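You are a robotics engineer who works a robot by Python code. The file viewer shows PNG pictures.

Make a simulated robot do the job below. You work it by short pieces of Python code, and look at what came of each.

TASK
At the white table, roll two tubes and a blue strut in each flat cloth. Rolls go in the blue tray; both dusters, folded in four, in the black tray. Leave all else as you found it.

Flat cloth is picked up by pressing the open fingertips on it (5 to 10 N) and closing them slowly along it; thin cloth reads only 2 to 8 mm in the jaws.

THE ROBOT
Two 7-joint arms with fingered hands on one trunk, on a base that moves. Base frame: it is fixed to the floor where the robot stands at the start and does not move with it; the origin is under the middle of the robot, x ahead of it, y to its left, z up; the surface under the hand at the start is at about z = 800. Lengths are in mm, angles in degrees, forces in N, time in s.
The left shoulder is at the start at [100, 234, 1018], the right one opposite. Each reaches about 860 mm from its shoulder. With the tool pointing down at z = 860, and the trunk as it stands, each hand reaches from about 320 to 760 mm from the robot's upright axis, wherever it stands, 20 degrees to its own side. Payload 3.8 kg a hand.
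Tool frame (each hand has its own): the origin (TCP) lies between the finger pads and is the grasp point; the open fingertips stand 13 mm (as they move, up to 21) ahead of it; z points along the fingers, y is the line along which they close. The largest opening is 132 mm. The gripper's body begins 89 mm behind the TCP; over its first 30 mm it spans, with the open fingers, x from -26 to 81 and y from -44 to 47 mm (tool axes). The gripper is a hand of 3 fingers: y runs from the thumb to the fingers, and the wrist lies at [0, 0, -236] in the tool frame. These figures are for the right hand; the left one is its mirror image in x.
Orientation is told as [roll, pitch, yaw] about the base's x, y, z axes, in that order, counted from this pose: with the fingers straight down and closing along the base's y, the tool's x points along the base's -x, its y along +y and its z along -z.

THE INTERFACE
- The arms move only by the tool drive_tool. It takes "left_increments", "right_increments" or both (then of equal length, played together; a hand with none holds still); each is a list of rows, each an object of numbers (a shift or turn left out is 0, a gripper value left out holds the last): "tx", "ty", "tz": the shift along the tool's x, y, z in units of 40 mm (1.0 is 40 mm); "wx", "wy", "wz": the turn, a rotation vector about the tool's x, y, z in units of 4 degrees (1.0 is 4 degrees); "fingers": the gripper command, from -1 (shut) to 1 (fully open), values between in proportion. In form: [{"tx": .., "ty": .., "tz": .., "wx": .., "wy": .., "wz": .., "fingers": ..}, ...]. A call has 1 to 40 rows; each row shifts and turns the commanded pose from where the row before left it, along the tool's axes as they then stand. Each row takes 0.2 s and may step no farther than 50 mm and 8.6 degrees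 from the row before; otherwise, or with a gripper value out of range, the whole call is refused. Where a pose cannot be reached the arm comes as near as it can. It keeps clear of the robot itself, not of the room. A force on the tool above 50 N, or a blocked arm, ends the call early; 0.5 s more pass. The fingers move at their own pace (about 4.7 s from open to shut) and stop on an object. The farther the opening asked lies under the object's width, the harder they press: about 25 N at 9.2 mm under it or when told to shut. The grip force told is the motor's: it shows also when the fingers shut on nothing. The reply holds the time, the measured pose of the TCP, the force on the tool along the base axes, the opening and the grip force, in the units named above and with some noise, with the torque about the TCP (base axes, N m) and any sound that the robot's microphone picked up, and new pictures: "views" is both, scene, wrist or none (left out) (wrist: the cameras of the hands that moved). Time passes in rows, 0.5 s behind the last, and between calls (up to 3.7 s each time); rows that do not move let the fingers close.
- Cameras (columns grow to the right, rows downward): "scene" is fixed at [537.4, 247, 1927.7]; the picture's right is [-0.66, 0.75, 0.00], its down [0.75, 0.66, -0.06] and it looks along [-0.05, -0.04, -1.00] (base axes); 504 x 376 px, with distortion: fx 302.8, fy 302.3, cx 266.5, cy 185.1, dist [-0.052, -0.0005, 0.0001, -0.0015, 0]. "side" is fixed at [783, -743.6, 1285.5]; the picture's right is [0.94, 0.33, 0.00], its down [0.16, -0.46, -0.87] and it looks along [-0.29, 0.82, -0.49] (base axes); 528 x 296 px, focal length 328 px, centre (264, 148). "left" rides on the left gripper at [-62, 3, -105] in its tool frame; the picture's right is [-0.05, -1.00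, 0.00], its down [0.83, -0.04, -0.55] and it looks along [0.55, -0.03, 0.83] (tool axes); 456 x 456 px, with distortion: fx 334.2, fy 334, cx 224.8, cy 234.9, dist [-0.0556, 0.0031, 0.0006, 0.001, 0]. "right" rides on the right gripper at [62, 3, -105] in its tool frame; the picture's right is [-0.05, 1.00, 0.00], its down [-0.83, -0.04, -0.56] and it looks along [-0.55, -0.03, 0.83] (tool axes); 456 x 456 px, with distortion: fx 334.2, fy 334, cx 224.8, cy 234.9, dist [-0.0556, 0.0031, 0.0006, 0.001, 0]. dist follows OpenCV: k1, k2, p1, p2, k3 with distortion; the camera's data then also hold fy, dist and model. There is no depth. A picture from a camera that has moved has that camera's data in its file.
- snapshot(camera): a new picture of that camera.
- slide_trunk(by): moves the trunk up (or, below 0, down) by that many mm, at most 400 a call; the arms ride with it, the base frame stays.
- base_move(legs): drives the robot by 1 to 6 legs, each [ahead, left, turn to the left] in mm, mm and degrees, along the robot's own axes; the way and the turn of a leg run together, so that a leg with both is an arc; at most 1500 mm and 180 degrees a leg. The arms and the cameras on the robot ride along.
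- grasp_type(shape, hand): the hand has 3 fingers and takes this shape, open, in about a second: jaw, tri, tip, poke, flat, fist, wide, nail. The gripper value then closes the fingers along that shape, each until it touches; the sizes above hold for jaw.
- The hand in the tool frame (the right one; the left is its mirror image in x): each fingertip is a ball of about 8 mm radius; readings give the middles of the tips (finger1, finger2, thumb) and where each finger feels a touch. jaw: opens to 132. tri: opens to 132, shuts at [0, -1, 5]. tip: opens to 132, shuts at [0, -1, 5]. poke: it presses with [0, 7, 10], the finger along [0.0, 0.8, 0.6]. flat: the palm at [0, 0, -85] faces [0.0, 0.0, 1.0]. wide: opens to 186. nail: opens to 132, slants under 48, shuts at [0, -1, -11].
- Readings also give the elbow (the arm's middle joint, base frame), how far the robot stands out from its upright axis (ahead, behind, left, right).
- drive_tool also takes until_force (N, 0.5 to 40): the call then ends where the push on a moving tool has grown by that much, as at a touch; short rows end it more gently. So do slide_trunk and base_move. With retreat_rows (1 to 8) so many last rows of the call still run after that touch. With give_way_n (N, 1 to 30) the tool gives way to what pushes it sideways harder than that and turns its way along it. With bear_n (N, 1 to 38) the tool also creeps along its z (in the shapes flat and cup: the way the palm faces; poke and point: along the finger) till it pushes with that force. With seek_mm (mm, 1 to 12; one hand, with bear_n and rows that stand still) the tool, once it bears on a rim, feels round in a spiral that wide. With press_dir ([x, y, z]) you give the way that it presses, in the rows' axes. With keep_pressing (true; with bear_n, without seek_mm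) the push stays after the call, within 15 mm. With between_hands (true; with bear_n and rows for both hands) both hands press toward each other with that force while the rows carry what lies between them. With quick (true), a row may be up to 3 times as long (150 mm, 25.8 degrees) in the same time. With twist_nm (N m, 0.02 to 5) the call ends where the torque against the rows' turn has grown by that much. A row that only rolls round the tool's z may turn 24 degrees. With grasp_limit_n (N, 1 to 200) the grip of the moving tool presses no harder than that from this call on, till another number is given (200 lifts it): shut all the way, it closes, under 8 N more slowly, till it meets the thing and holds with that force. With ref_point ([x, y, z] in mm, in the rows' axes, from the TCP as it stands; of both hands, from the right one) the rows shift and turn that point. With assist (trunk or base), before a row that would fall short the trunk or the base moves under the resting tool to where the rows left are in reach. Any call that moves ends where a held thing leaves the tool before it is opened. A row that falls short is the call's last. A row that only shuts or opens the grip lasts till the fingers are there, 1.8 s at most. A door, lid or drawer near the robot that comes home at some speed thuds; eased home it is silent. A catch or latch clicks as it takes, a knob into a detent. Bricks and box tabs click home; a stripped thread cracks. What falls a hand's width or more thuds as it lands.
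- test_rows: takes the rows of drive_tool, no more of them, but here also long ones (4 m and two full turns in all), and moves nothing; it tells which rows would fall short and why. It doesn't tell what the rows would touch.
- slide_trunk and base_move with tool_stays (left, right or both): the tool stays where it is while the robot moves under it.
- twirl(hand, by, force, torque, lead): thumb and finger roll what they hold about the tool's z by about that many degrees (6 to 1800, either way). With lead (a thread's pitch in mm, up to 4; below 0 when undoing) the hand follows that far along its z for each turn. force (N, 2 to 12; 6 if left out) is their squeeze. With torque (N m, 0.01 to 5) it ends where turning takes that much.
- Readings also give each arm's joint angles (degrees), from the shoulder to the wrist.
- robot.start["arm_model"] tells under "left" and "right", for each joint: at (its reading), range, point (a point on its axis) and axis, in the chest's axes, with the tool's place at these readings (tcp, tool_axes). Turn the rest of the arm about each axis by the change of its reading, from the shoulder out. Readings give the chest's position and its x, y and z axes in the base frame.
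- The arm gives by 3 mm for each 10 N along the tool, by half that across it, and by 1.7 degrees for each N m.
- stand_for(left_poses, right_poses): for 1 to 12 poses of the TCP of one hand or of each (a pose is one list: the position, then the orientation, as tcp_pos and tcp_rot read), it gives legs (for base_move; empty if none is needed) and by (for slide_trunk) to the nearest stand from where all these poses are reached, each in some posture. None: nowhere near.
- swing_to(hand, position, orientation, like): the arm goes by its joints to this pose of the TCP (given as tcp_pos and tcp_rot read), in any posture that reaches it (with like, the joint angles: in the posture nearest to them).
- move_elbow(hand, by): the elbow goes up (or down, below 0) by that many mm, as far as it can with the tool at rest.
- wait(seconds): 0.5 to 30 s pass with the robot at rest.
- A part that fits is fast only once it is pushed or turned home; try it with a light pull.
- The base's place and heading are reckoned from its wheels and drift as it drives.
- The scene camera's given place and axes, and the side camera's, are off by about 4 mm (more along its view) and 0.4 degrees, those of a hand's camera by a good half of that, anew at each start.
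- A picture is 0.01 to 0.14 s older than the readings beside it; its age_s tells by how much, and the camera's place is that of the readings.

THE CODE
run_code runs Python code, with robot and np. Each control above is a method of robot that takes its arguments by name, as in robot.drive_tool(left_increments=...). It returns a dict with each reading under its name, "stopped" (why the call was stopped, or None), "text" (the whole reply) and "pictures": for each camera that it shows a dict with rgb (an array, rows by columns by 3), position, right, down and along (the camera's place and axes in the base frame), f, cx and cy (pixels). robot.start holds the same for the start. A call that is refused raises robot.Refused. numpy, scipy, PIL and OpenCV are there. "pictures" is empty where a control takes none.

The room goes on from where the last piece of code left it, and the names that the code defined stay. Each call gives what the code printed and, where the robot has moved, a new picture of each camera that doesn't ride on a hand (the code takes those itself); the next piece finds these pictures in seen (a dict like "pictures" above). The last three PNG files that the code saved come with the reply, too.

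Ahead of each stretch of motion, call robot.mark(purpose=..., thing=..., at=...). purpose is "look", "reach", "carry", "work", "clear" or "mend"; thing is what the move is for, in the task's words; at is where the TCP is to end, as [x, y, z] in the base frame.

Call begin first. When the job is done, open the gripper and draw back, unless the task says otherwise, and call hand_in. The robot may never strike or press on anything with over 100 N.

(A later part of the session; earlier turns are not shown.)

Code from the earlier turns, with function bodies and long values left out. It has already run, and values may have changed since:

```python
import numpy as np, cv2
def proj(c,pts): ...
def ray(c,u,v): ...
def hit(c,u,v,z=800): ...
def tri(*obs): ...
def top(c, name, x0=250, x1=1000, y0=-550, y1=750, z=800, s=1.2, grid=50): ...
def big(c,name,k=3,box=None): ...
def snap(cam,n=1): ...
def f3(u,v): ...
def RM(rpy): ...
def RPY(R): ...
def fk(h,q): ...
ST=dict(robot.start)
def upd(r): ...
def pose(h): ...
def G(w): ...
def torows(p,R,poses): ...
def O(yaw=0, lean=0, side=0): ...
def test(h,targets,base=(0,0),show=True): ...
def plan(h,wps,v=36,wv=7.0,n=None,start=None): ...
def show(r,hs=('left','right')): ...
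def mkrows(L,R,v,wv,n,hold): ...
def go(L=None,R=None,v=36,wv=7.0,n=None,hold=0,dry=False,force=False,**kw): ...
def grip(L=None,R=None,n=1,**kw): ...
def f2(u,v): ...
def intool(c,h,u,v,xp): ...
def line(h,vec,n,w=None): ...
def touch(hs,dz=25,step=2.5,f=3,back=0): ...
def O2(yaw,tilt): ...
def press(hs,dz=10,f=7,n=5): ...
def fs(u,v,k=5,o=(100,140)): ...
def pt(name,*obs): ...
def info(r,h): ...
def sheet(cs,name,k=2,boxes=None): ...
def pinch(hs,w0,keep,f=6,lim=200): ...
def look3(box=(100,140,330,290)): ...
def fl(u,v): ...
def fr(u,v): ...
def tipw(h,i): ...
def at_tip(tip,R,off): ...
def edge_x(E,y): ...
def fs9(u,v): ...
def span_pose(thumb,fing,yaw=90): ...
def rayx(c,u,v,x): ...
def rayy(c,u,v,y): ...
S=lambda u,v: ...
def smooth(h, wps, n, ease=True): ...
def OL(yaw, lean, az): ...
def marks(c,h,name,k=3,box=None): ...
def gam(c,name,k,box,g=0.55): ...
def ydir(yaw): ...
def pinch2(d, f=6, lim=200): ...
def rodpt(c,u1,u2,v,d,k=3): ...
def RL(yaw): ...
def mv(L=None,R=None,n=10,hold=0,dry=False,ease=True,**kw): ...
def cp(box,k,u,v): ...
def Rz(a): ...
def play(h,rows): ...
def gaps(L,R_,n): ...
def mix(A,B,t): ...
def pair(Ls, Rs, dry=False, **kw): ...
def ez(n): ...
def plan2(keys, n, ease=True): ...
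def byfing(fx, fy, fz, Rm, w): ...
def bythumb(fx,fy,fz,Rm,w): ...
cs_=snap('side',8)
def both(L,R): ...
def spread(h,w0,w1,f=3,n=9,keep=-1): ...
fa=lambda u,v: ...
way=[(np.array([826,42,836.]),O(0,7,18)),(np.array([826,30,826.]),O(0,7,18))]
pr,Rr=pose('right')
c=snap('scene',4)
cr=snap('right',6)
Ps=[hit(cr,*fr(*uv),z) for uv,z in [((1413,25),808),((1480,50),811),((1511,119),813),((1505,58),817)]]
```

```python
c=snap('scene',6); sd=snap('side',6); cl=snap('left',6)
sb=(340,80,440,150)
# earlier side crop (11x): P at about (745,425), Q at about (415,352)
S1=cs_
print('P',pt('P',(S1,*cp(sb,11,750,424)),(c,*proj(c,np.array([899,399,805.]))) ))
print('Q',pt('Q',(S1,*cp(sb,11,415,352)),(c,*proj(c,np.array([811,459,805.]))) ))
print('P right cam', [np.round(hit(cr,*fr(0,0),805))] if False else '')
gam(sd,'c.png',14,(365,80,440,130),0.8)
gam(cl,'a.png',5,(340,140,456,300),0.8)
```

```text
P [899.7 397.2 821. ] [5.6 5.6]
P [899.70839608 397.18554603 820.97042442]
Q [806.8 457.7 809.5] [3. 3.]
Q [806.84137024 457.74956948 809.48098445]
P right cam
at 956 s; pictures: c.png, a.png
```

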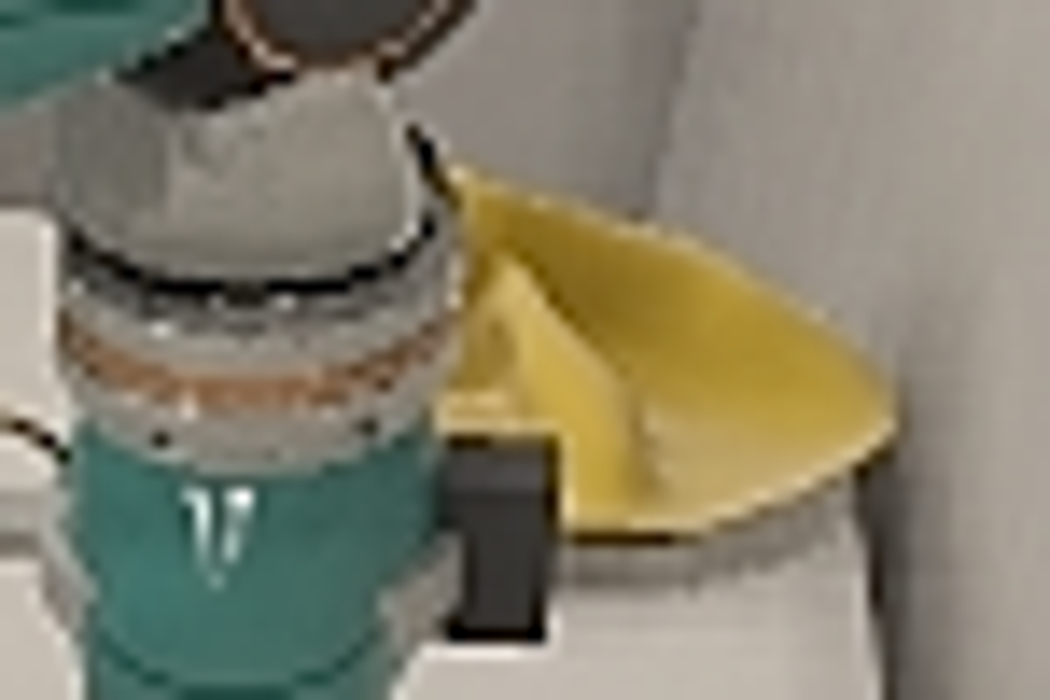

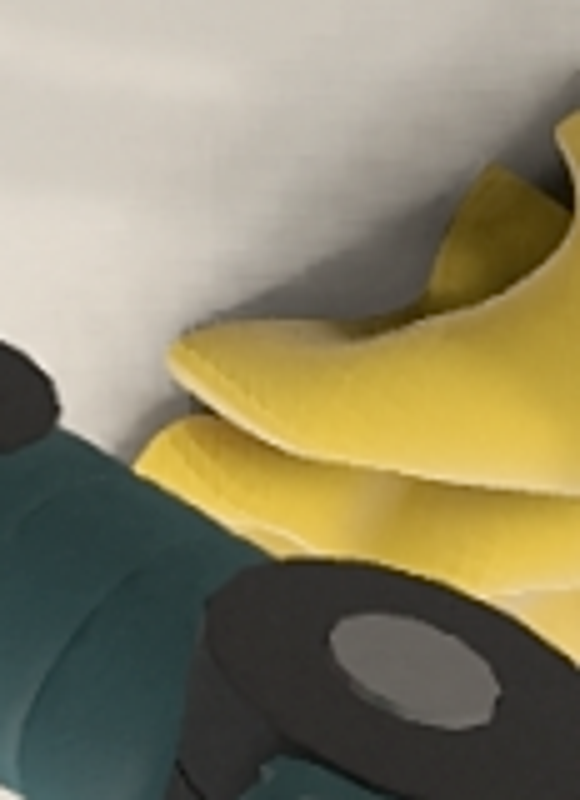

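```python
robot.mark(purpose="reach", thing="yellow duster", at=[890,440,836])
R=[(np.array([815,120,925.]),OL(-15,25,40),28),(np.array([828,290,905.]),OL(-38,45,45),26),(np.array([845,378,856.]),OL(-45,50,45),26)]
print(test('right',[(q[0],q[1]) for q in R]+[(np.array([892,445,836.]),OL(-45,50,45))],base=(140.4,313.2)))
r=mv(R=R,n=18,hold=1)
cs=look3((330,40,450,150))
c1=snap('right',4)
```

```text
every row is in reach
right p [844.0, 377.5, 854.1] rot [49.9, -0.4, -44.9] F [0.5, 0.5, 0.5] w 26.2 gf 0.0 q [113, 45, -73, 84, 67, -43, 28]
  > right joints allow a turn about the tool's z of: [210.0, -210.0]
at 960 s; pictures: scene, side, a.png, c.png
```

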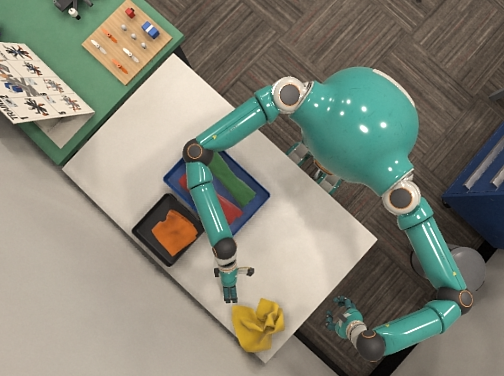

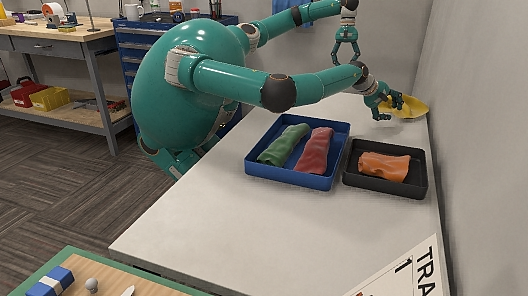

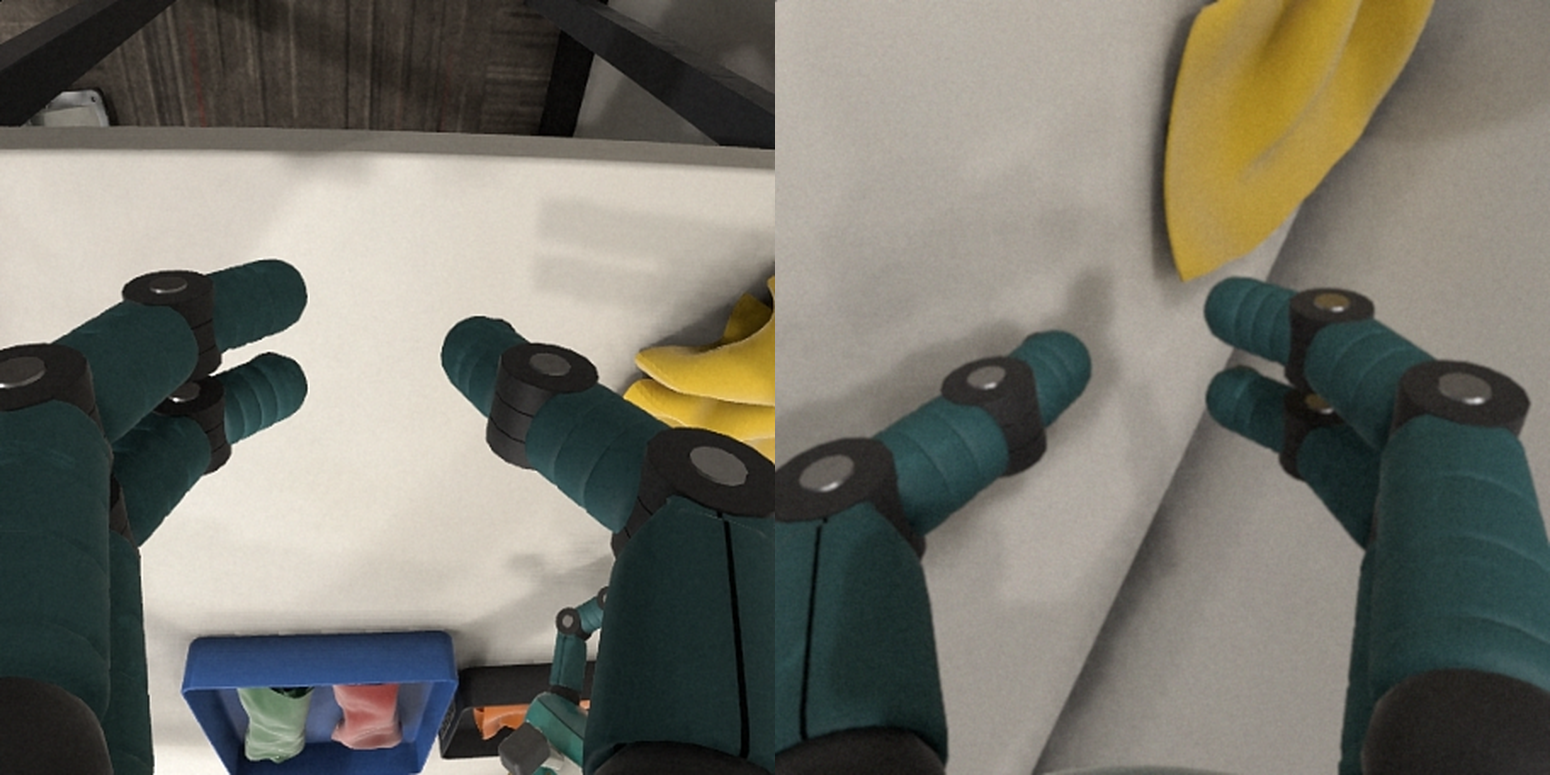

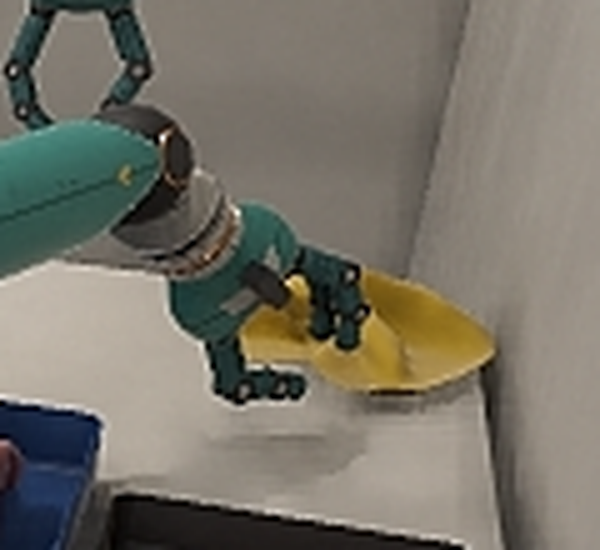

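```python
c=snap('scene',8)
gam(c,'b.png',14,(205,275,285,355),0.8)
for uv in [(1184,282),(1166,190),(1180,60)]:
    print(uv,[np.round(hit(c1,*fr(*uv),z),1) for z in (806,814,822,830)])
print([np.round(hit(c,*proj(c,np.array([899,399,805.])),z)+np.array([-7,9.5,4]),1) for z in (802,810,818,826)])
print([tipw('right',i) for i in range(3)])
gam(c1,'a.png',5,(190,0,400,200),0.7)
```

```text
(1184, 282) [array([902.9, 415.1, 806. ]), array([892. , 411.7, 814. ]), array([881.1, 408.3, 822. ]), array([870.2, 404.9, 830. ])]
(1166, 190) [array([873.8, 432.9, 806. ]), array([864.9, 428.3, 814. ]), array([856. , 423.7, 822. ]), array([847.1, 419.1, 830. ])]
(1180, 60) [array([854.8, 463.8, 806. ]), array([847.2, 457. , 814. ]), array([839.6, 450.3, 822. ]), array([832. , 443.6, 830. ])]
[array([893. , 408.9, 806. ]), array([890.4, 407.8, 814. ]), array([887.8, 406.7, 822. ]), array([885.2, 405.6, 830. ])]
[array([847.72213356, 398.50240373, 866.72912347]), array([864.05016692, 381.45263164, 866.70466221]), array([836.21237852, 369.06863065, 834.73805375])]
at 960 s; pictures: b.png, a.png
```

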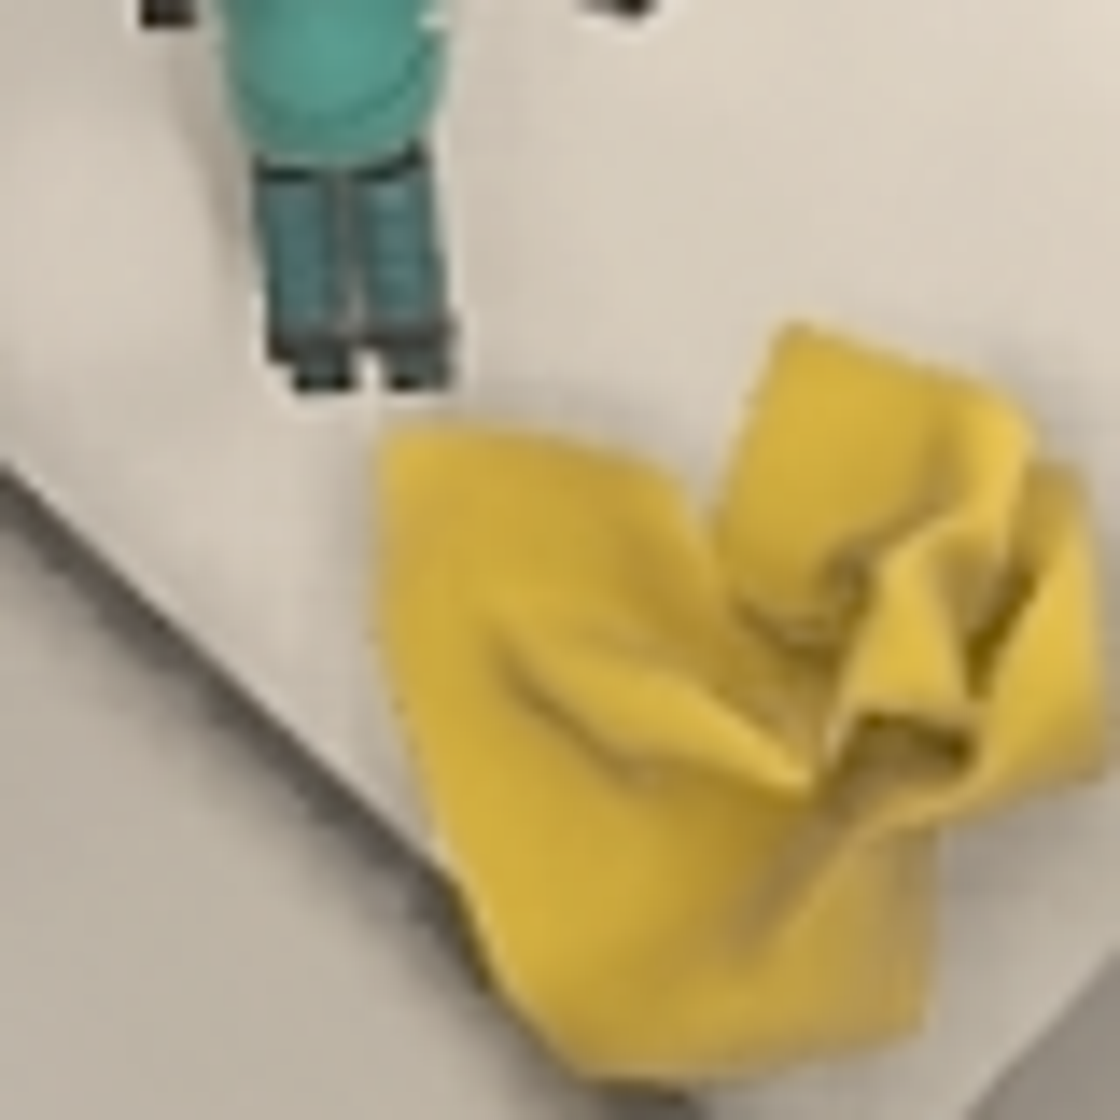

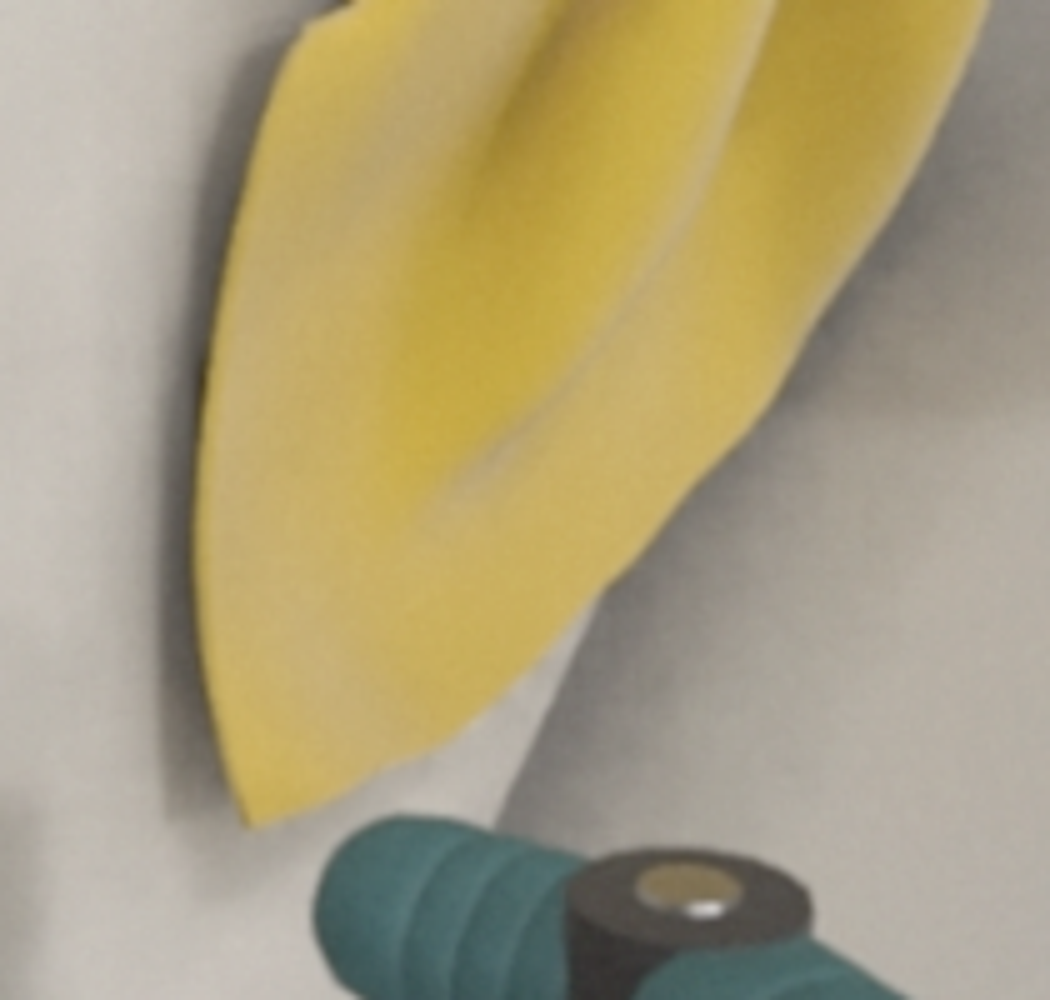

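```python
Rm=OL(-30,44,60)
a=bythumb(887,391,819,Rm,26); b=bythumb(888,393,808,Rm,26)
print(test('right',[a[:2],b[:2],bythumb(891,433,812,Rm,26)[:2]],base=(140.4,313.2)))
r=mv(R=[a],n=7)
r=mv(R=[b],n=6,until_force=2)
print([np.round(tipw('right',i),1) for i in range(3)], ST['right_touch'])
cs=look3((330,40,450,150))
PP=pt('P',(c1,*fr(1184,282)),(cs[1],*proj(cs[1],np.array([890,411,815.5]))))
```

```text
every row is in reach
right p [893.5, 401.9, 837.9] rot [44.0, 0.2, -29.7] F [0.2, 0.1, -0.1] w 26.2 gf 0.1 q [115, 29, -65, 45, 98, -52, -25]
  > right joints allow a turn about the tool's z of: [200.0, -140.0]
STOPPED stopped in row 5 (right hand): the force on the tool changed by as much as was asked; the commanded pose now lies on the row's line, as far along as the tool got
right p [893.3, 403.9, 831.9] rot [44.0, 0.2, -30.2] F [0.2, 0.5, 1.4] w 25.8 gf 0.1 q [114, 28, -65, 45, 97, -52, -24]
  > right joints allow a turn about the tool's z of: [200.0, -140.0]
  > stopped in row 5 (right hand): the force on the tool changed by as much as was asked; the commanded pose now lies on the row's line, as far along as the tool got
[array([892.3, 426.1, 842.8]), array([912.4, 413.8, 842.6]), array([887.1, 393.2, 814.4])] [None, None, [-3.7, -22.6, 14.2]]
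P [890.1 411.1 815.4] [0. 0.]
at 964 s; pictures: scene, side, a.png, c.png
```

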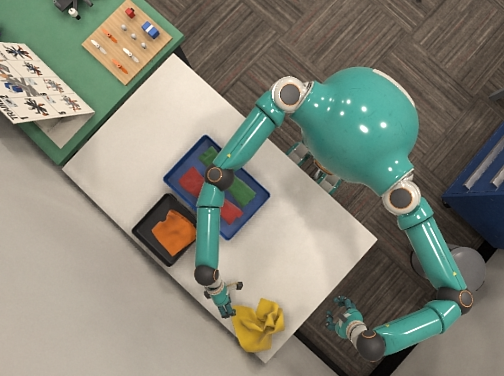

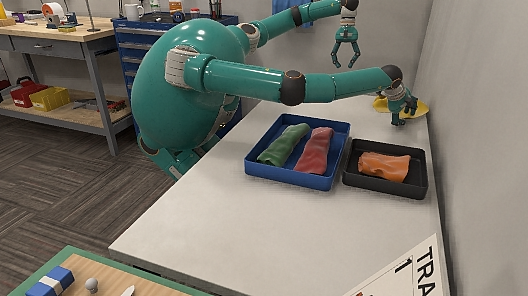

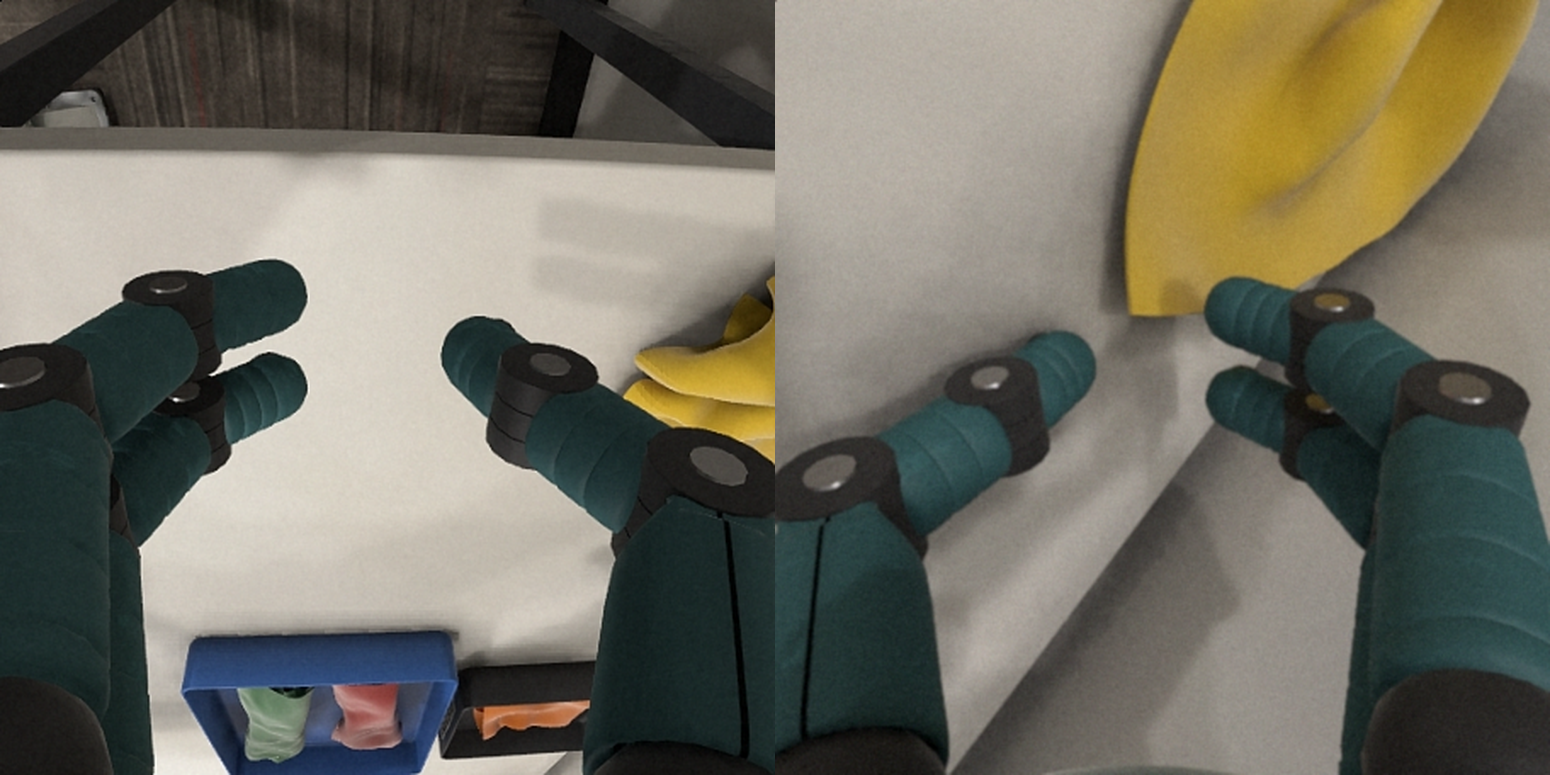

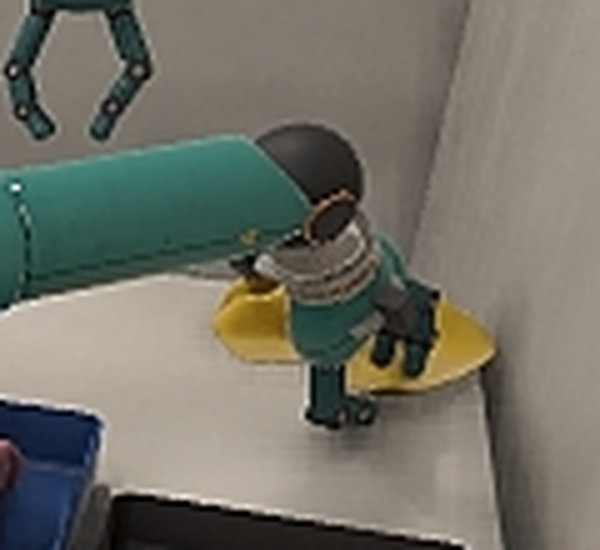

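```python
import inspect
print(pose('right')[0], pose('left')[0])
cs=look3((330,90,470,190))
```

```text
[893.3 403.9 831.9] [639.5 649.9 914.9]
at 964 s; pictures: a.png, c.png
```

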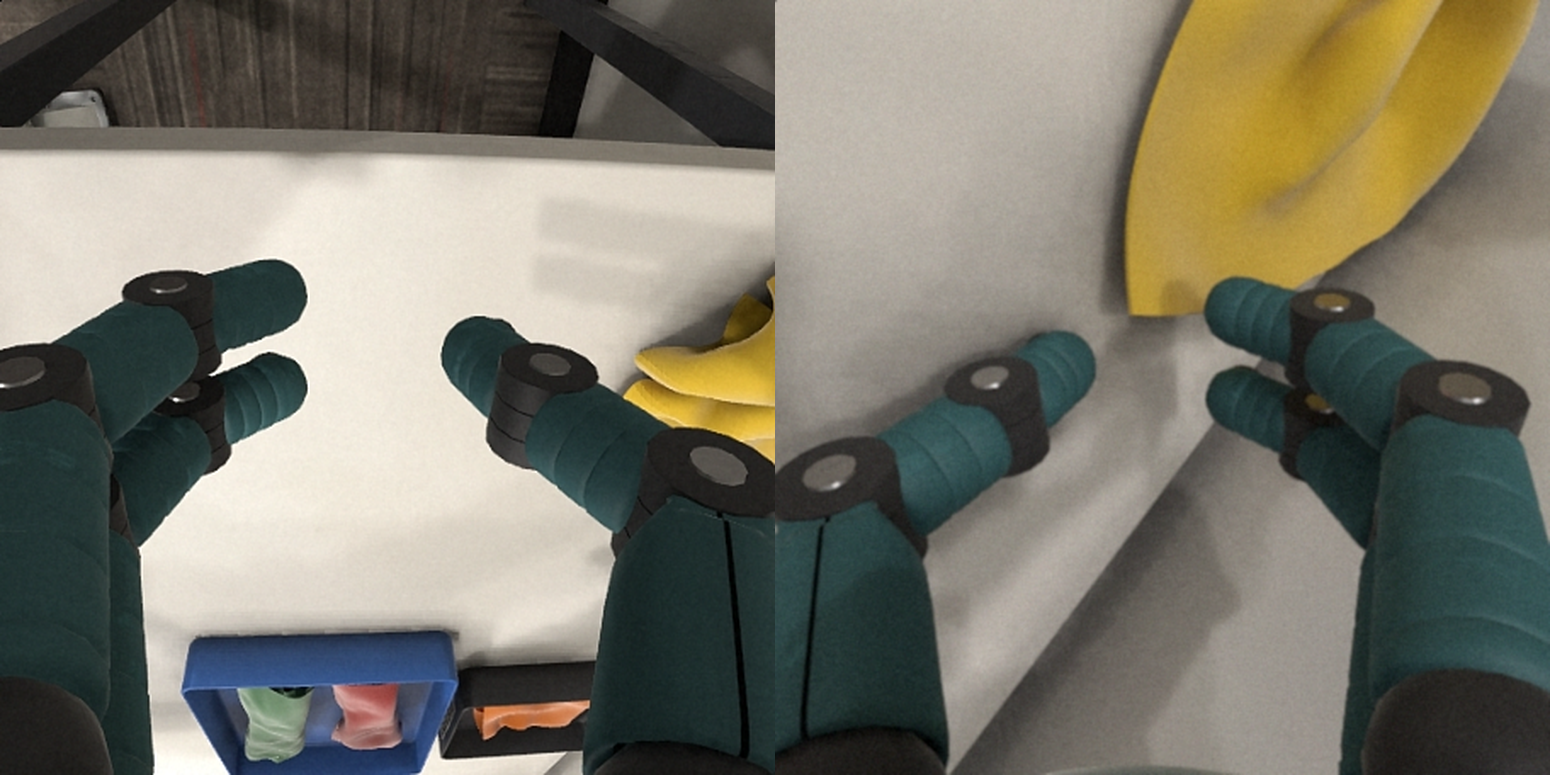

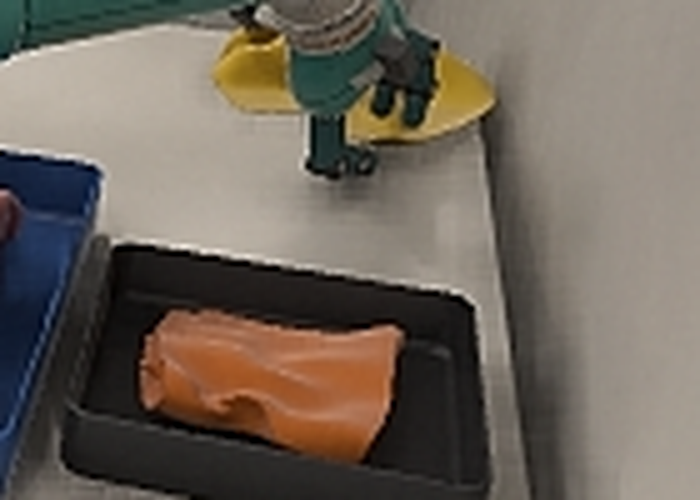

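```python
try:
    P=pt('P',(cs[1],*fr(1131,315)),(c1,*fr(1184,282)))
except Exception as e: print('err',e)
print(tipw('right',2),tipw('right',0),tipw('right',1))
print(cs[1]['position'],c1['position'])
sc=snap('scene',3); top(sc,'b.png',700,1020,330,680,803,3.5,50)
gam(cs[1],'c.png',4,(150,60,400,260))
```

```text
P [894.6 412.9 812.2] [0.4 0.4]
[887.13275699 393.22601523 814.43457236] [892.29077162 426.14526423 842.78942961] [912.40138664 413.78333041 842.5755238 ]
[804.4 373.7 908.7] [744.3 365.8 922.4]
at 964 s; pictures: b.png, c.png
```

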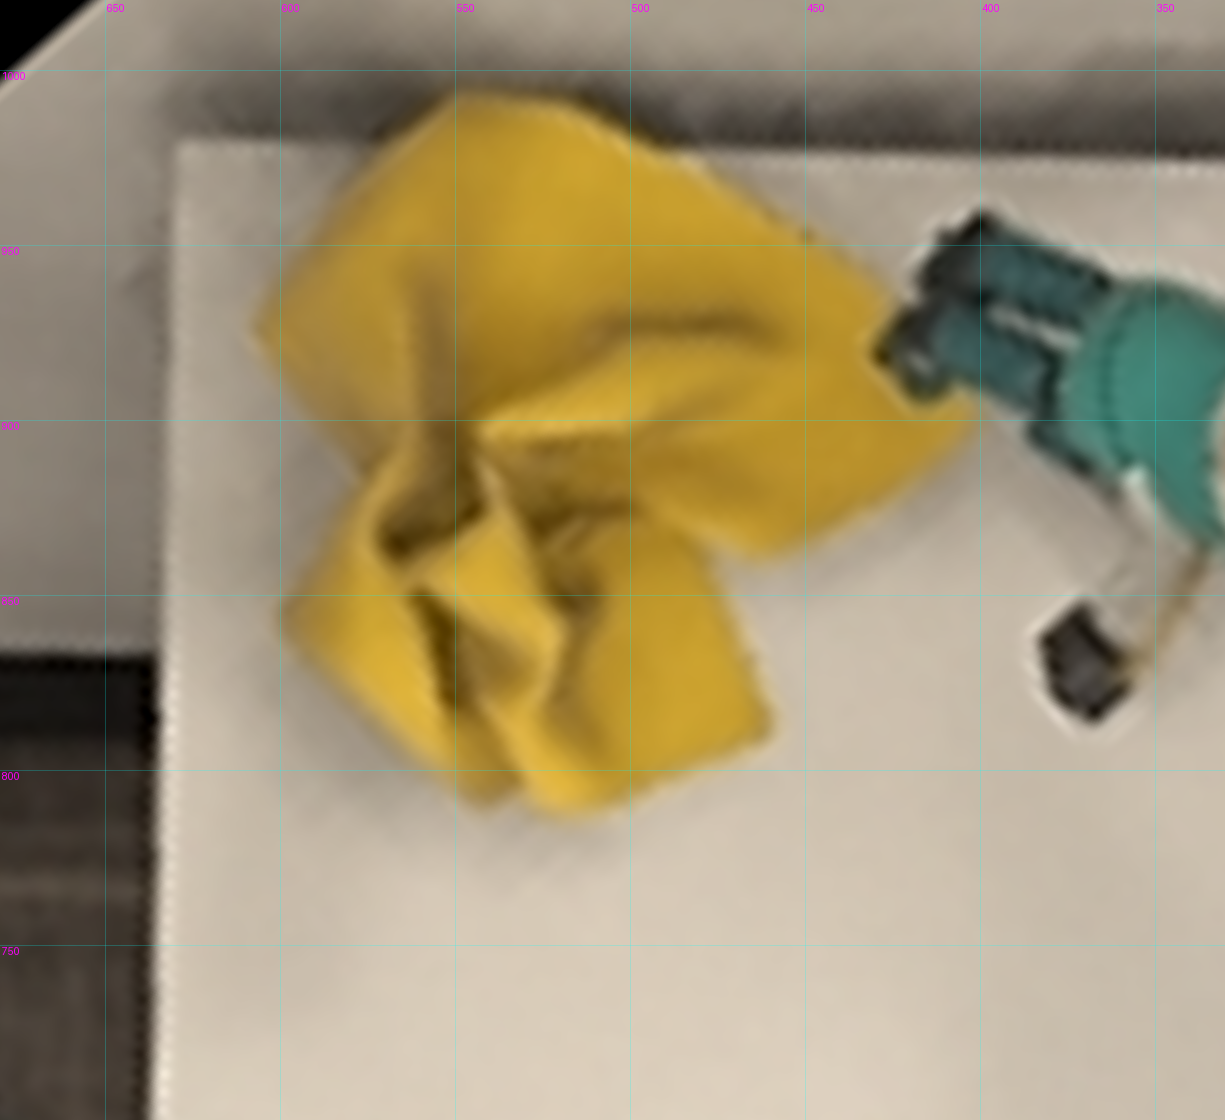

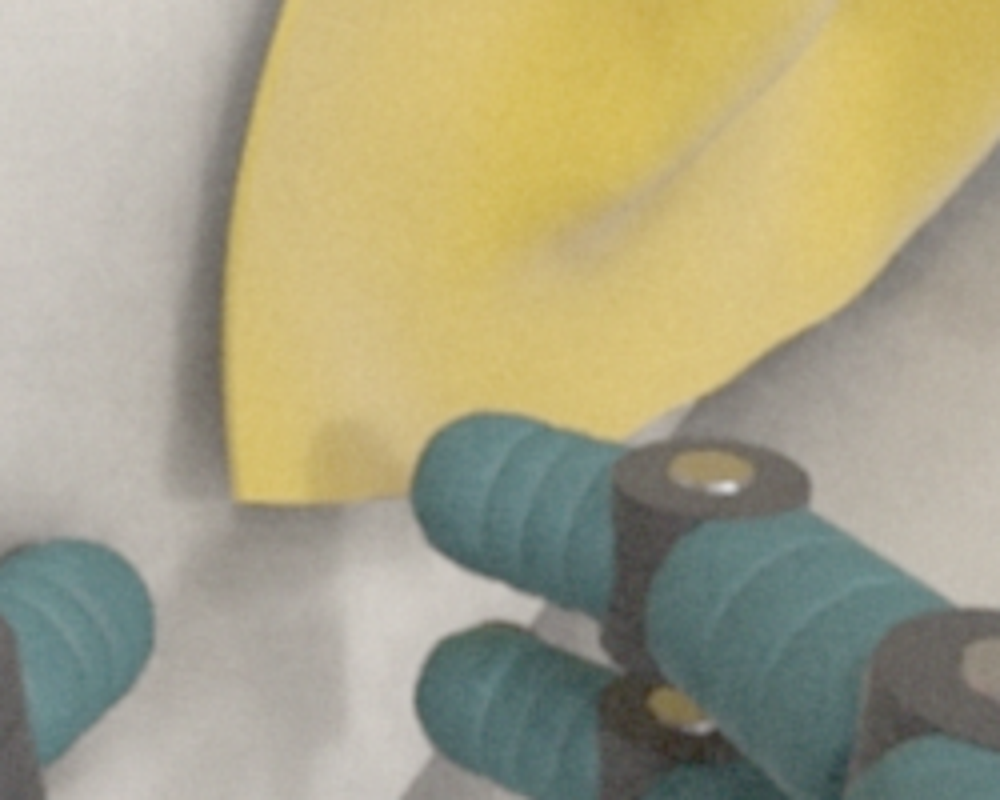

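```python
def ymask(c):
    r=c['rgb'].astype(float); r=cv2.GaussianBlur(r,(0,0),0.8)
    return ((r[...,0]-r[...,2])/(r[...,0]+r[...,2]+1))
m1=ymask(c1); m2=ymask(cs[1])
gam(c1,'a.png',3,(100,0,456,260))
# edge pts in cs[1] (4x crop at 150,60)
for (u,v) in [(240,500),(400,495),(630,438),(700,400),(780,342),(850,298),(930,215),(1000,135)]:
    uu,vv=cp((150,60,400,260),4,u,v)
    out=[]
    for z in range(804,850,3):
        p=hit(cs[1],uu,vv,z); q=proj(c1,p)
        out.append('%d:%.2f'%(z,m1[int(round(min(max(q[1],0),455))),int(round(min(max(q[0],0),455)))]))
    print((u,v),hit(cs[1],uu,vv,815).round(0),' '.join(out))
```

```text
(240, 500) [892. 412. 815.] 804:0.44 807:0.42 810:0.34 813:0.32 816:0.19 819:0.11 822:0.07 825:0.07 828:0.06 831:0.06 834:0.06 837:0.05 840:-0.00 843:-0.10 846:-0.22 849:-0.23
(400, 495) [911. 429. 815.] 804:0.35 807:0.33 810:0.24 813:0.14 816:0.08 819:0.07 822:0.07 825:0.06 828:0.06 831:0.05 834:0.03 837:-0.01 840:-0.16 843:-0.19 846:-0.22 849:-0.21
(630, 438) [941. 464. 815.] 804:0.16 807:0.08 810:0.07 813:0.06 816:0.06 819:0.06 822:0.06 825:0.06 828:0.06 831:0.06 834:0.05 837:0.06 840:0.06 843:0.06 846:0.06 849:0.06
(700, 400) [949. 479. 815.] 804:0.15 807:0.11 810:0.08 813:0.07 816:0.06 819:0.06 822:0.07 825:0.07 828:0.07 831:0.07 834:0.07 837:0.07 840:0.07 843:0.07 846:0.07 849:0.07
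(780, 342) [958. 499. 815.] 804:0.21 807:0.15 810:0.08 813:0.07 816:0.07 819:0.07 822:0.07 825:0.07 828:0.08 831:0.08 834:0.08 837:0.07 840:0.07 843:0.07 846:0.07 849:0.08
(850, 298) [967. 519. 815.] 804:0.19 807:0.14 810:0.11 813:0.09 816:0.08 819:0.07 822:0.07 825:0.07 828:0.07 831:0.08 834:0.07 837:0.08 840:0.08 843:0.08 846:0.08 849:0.08
(930, 215) [973. 545. 815.] 804:0.14 807:0.11 810:0.09 813:0.07 816:0.07 819:0.07 822:0.07 825:0.06 828:0.08 831:0.08 834:0.10 837:0.11 840:0.11 843:0.11 846:0.10 849:0.10
(1000, 135) [978. 571. 815.] 804:0.25 807:0.20 810:0.18 813:0.21 816:0.14 819:0.11 822:0.08 825:0.06 828:0.07 831:0.07 834:0.08 837:0.08 840:0.09 843:0.10 846:0.10 849:0.10
at 964 s; pictures: a.png
```

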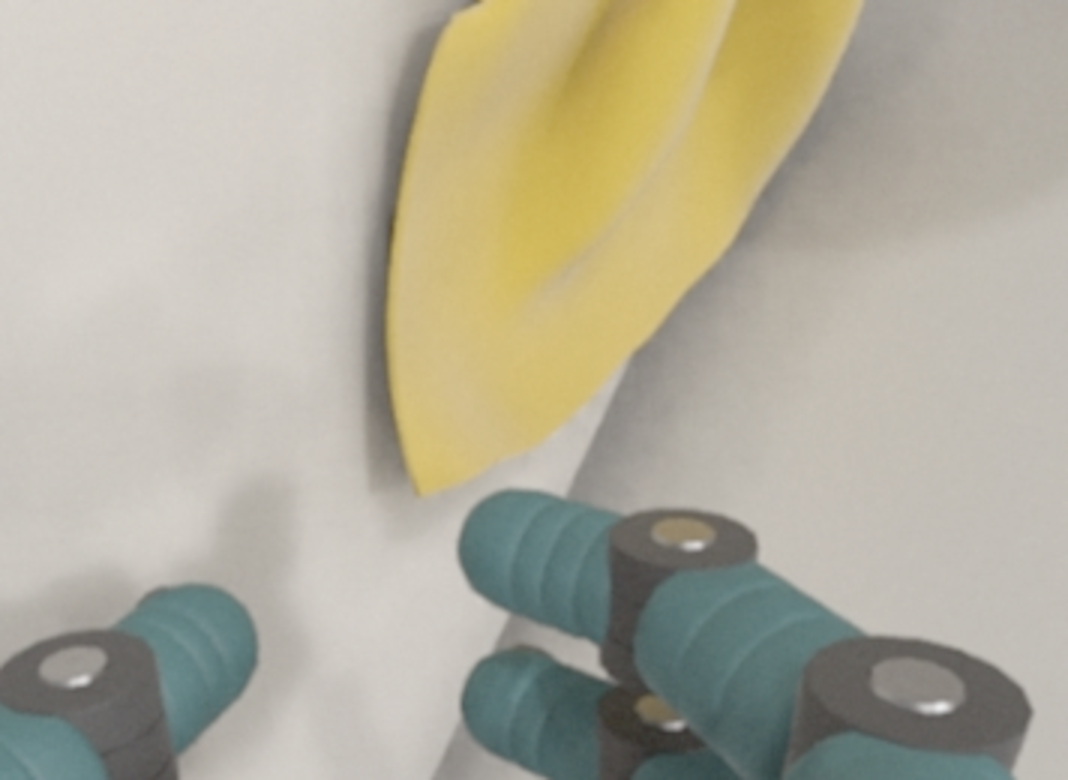

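```python
print({k:v for k,v in ST.items() if 'right' in k and ('touch' in k or 'finger' in k or 'force' in k or 'joint' in k)})
for lean in (30,34,38,44):
  for az in (45,60):
    Rm=OL(-20,lean,az)
    a=bythumb(896,433,812,Rm,26)
    print(lean,az,a[0].round(0),end=' '); test('right',[a[:2]],base=(140.4,313.2))
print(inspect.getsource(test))
```

```text
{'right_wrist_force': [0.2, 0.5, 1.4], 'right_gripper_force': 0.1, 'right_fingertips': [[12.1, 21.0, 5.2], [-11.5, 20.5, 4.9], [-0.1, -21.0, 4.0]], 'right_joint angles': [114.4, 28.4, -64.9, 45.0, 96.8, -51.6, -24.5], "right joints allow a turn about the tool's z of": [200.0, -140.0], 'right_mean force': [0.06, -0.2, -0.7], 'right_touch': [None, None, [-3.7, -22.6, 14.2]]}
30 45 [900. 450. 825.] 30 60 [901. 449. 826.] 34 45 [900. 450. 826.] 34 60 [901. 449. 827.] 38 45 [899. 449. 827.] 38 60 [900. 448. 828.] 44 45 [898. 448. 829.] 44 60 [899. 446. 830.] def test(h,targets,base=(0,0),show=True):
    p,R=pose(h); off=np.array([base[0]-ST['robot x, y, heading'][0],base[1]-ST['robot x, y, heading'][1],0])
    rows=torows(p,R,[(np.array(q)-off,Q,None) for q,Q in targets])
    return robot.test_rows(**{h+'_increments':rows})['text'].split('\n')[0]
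at 964 s; pictures: scene, side
```

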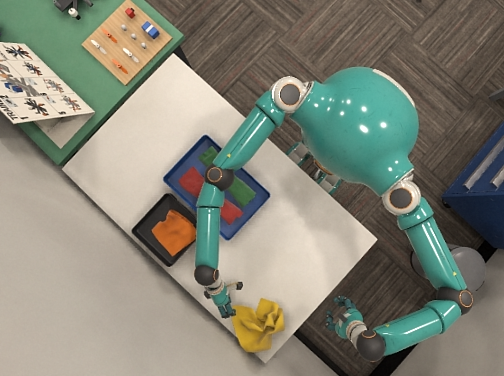

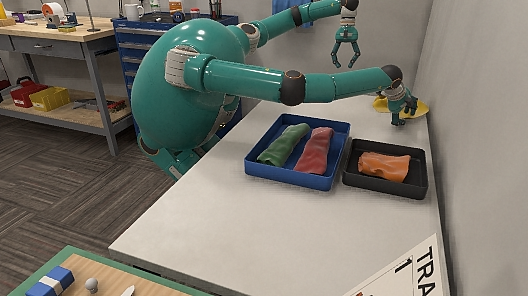

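```python
print([test('right',[bythumb(896,433,814,OL(-20,l,55),26)[:2]],base=(140.4,313.2)) for l in (34,38,44)])
robot.mark(purpose='reach',thing='yellow duster',at=[900,428,835])
Rm=OL(-27,44,60)
r=mv(R=[bythumb(891.5,403,814.2,Rm,26),bythumb(893,409,816,Rm,26),bythumb(894,415,818,Rm,26)],n=6,hold=1)
cs=look3((330,90,470,190)); gam(cs[1],'b.png',4,(130,80,380,280))
```

```text
['right hand would fall short: row 1 (row 1: the arm is stretched; short by 13.0 mm and 4.0 degrees; the last pose is in reach with the trunk moved by -150.0 mm; with assist the robot looks for a place from which the rows are in reach)', 'every row is in reach', 'every row is in reach']
right p [899.5, 426.5, 836.0] rot [43.7, -2.4, -27.7] F [0.2, 0.3, 0.0] w 26.9 gf 0.0 q [117, 22, -64, 36, 97, -53, -31]
  > right joints allow a turn about the tool's z of: [200.0, -140.0]
at 965 s; pictures: scene, side, a.png, c.png, b.png
```

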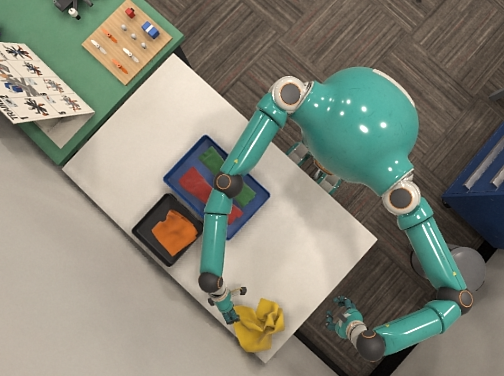

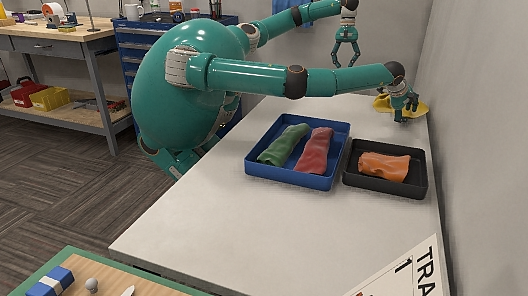

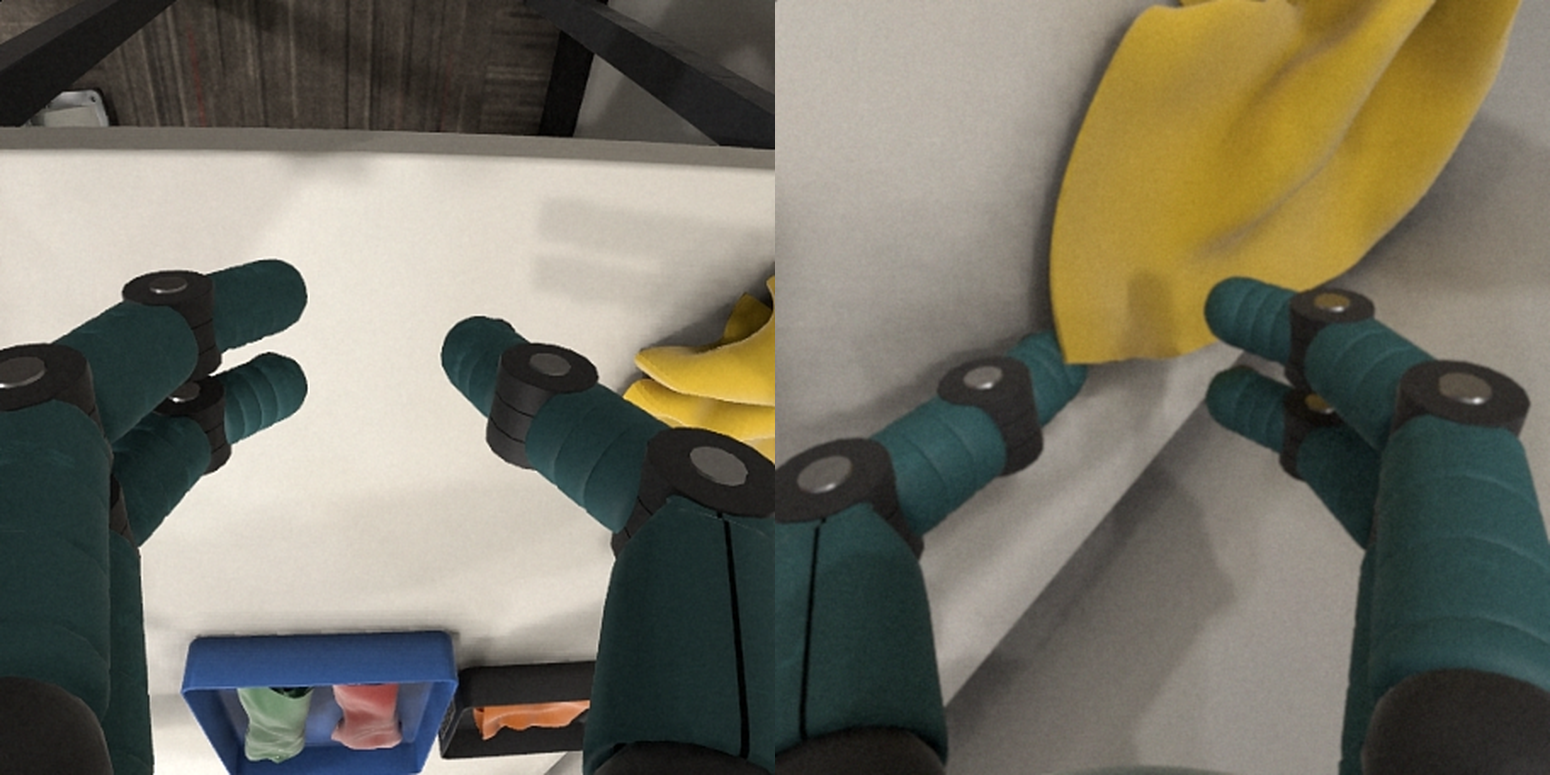

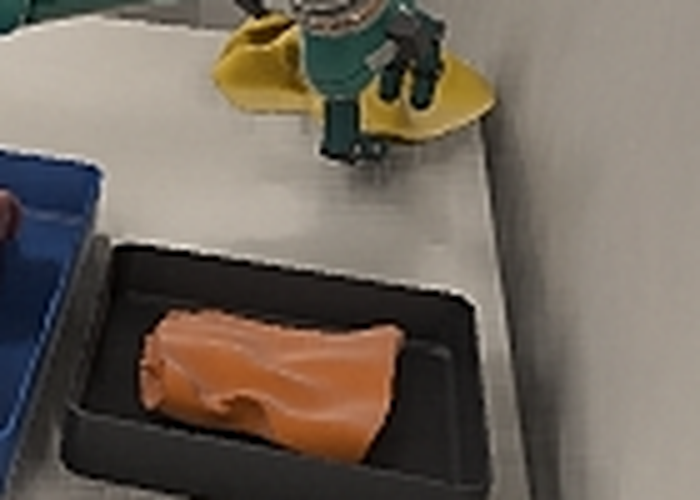

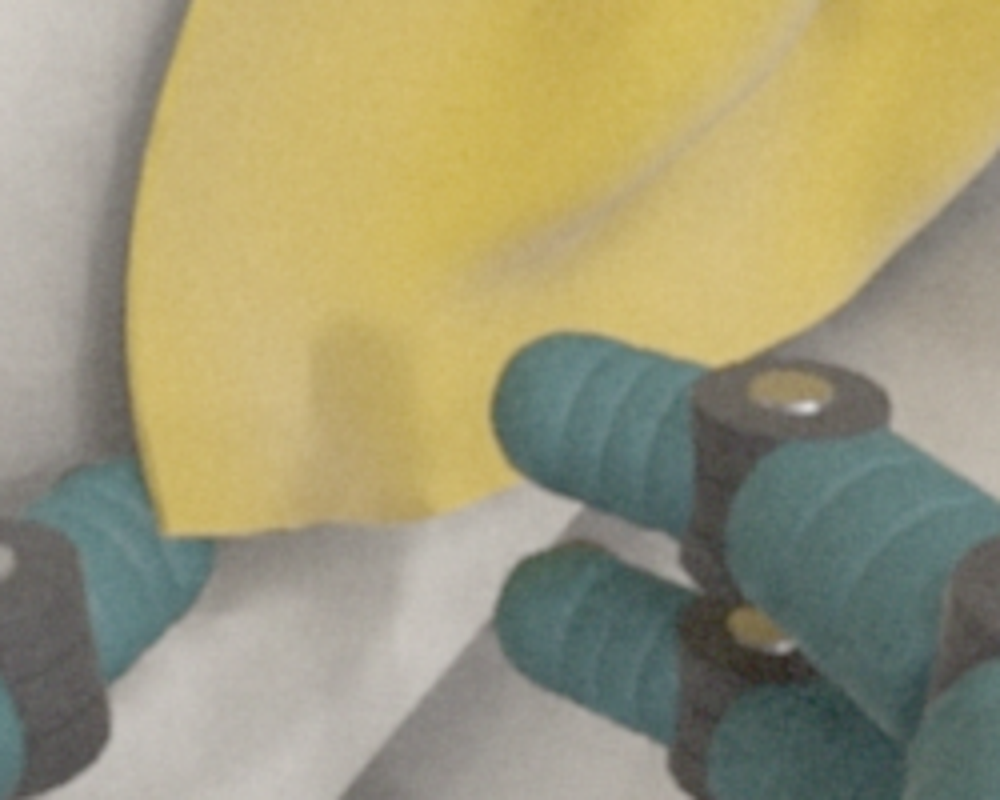

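```python
c=cs[1]; box=(130,80,380,280)
def tocrop(c,P,box,k): q=proj(c,np.array(P,float)); return ((q[0]-box[0]+.5)*k-.5).round(0),((q[1]-box[1]+.5)*k-.5).round(0)
print('old P',tocrop(c,[893.5,412.5,813.5],box,4),'thumb',tipw('right',2),tocrop(c,tipw('right',2),box,4))
for z in (810,814,818,822,826,830): print(z,hit(c,*cp(box,4,163,535),z).round(1))
print(c['position'])
s=snap('side',4); gam(s,'a.png',14,(375,85,435,135),0.7)
sc=snap('scene',4); top(sc,'b.png',820,990,350,520,815,6,10)
```

```text
old P (np.float64(116.0), np.float64(534.0)) thumb [893.06080482 413.56803456 816.66115217] (np.float64(140.0), np.float64(535.0))
810 [901.3 416.7 810. ]
814 [897.6 415.8 814. ]
818 [893.9 414.9 818. ]
822 [890.2 414.  822. ]
826 [886.5 413.1 826. ]
830 [882.9 412.3 830. ]
[808.9 394.3 910.3]
at 965 s; pictures: a.png, b.png
```

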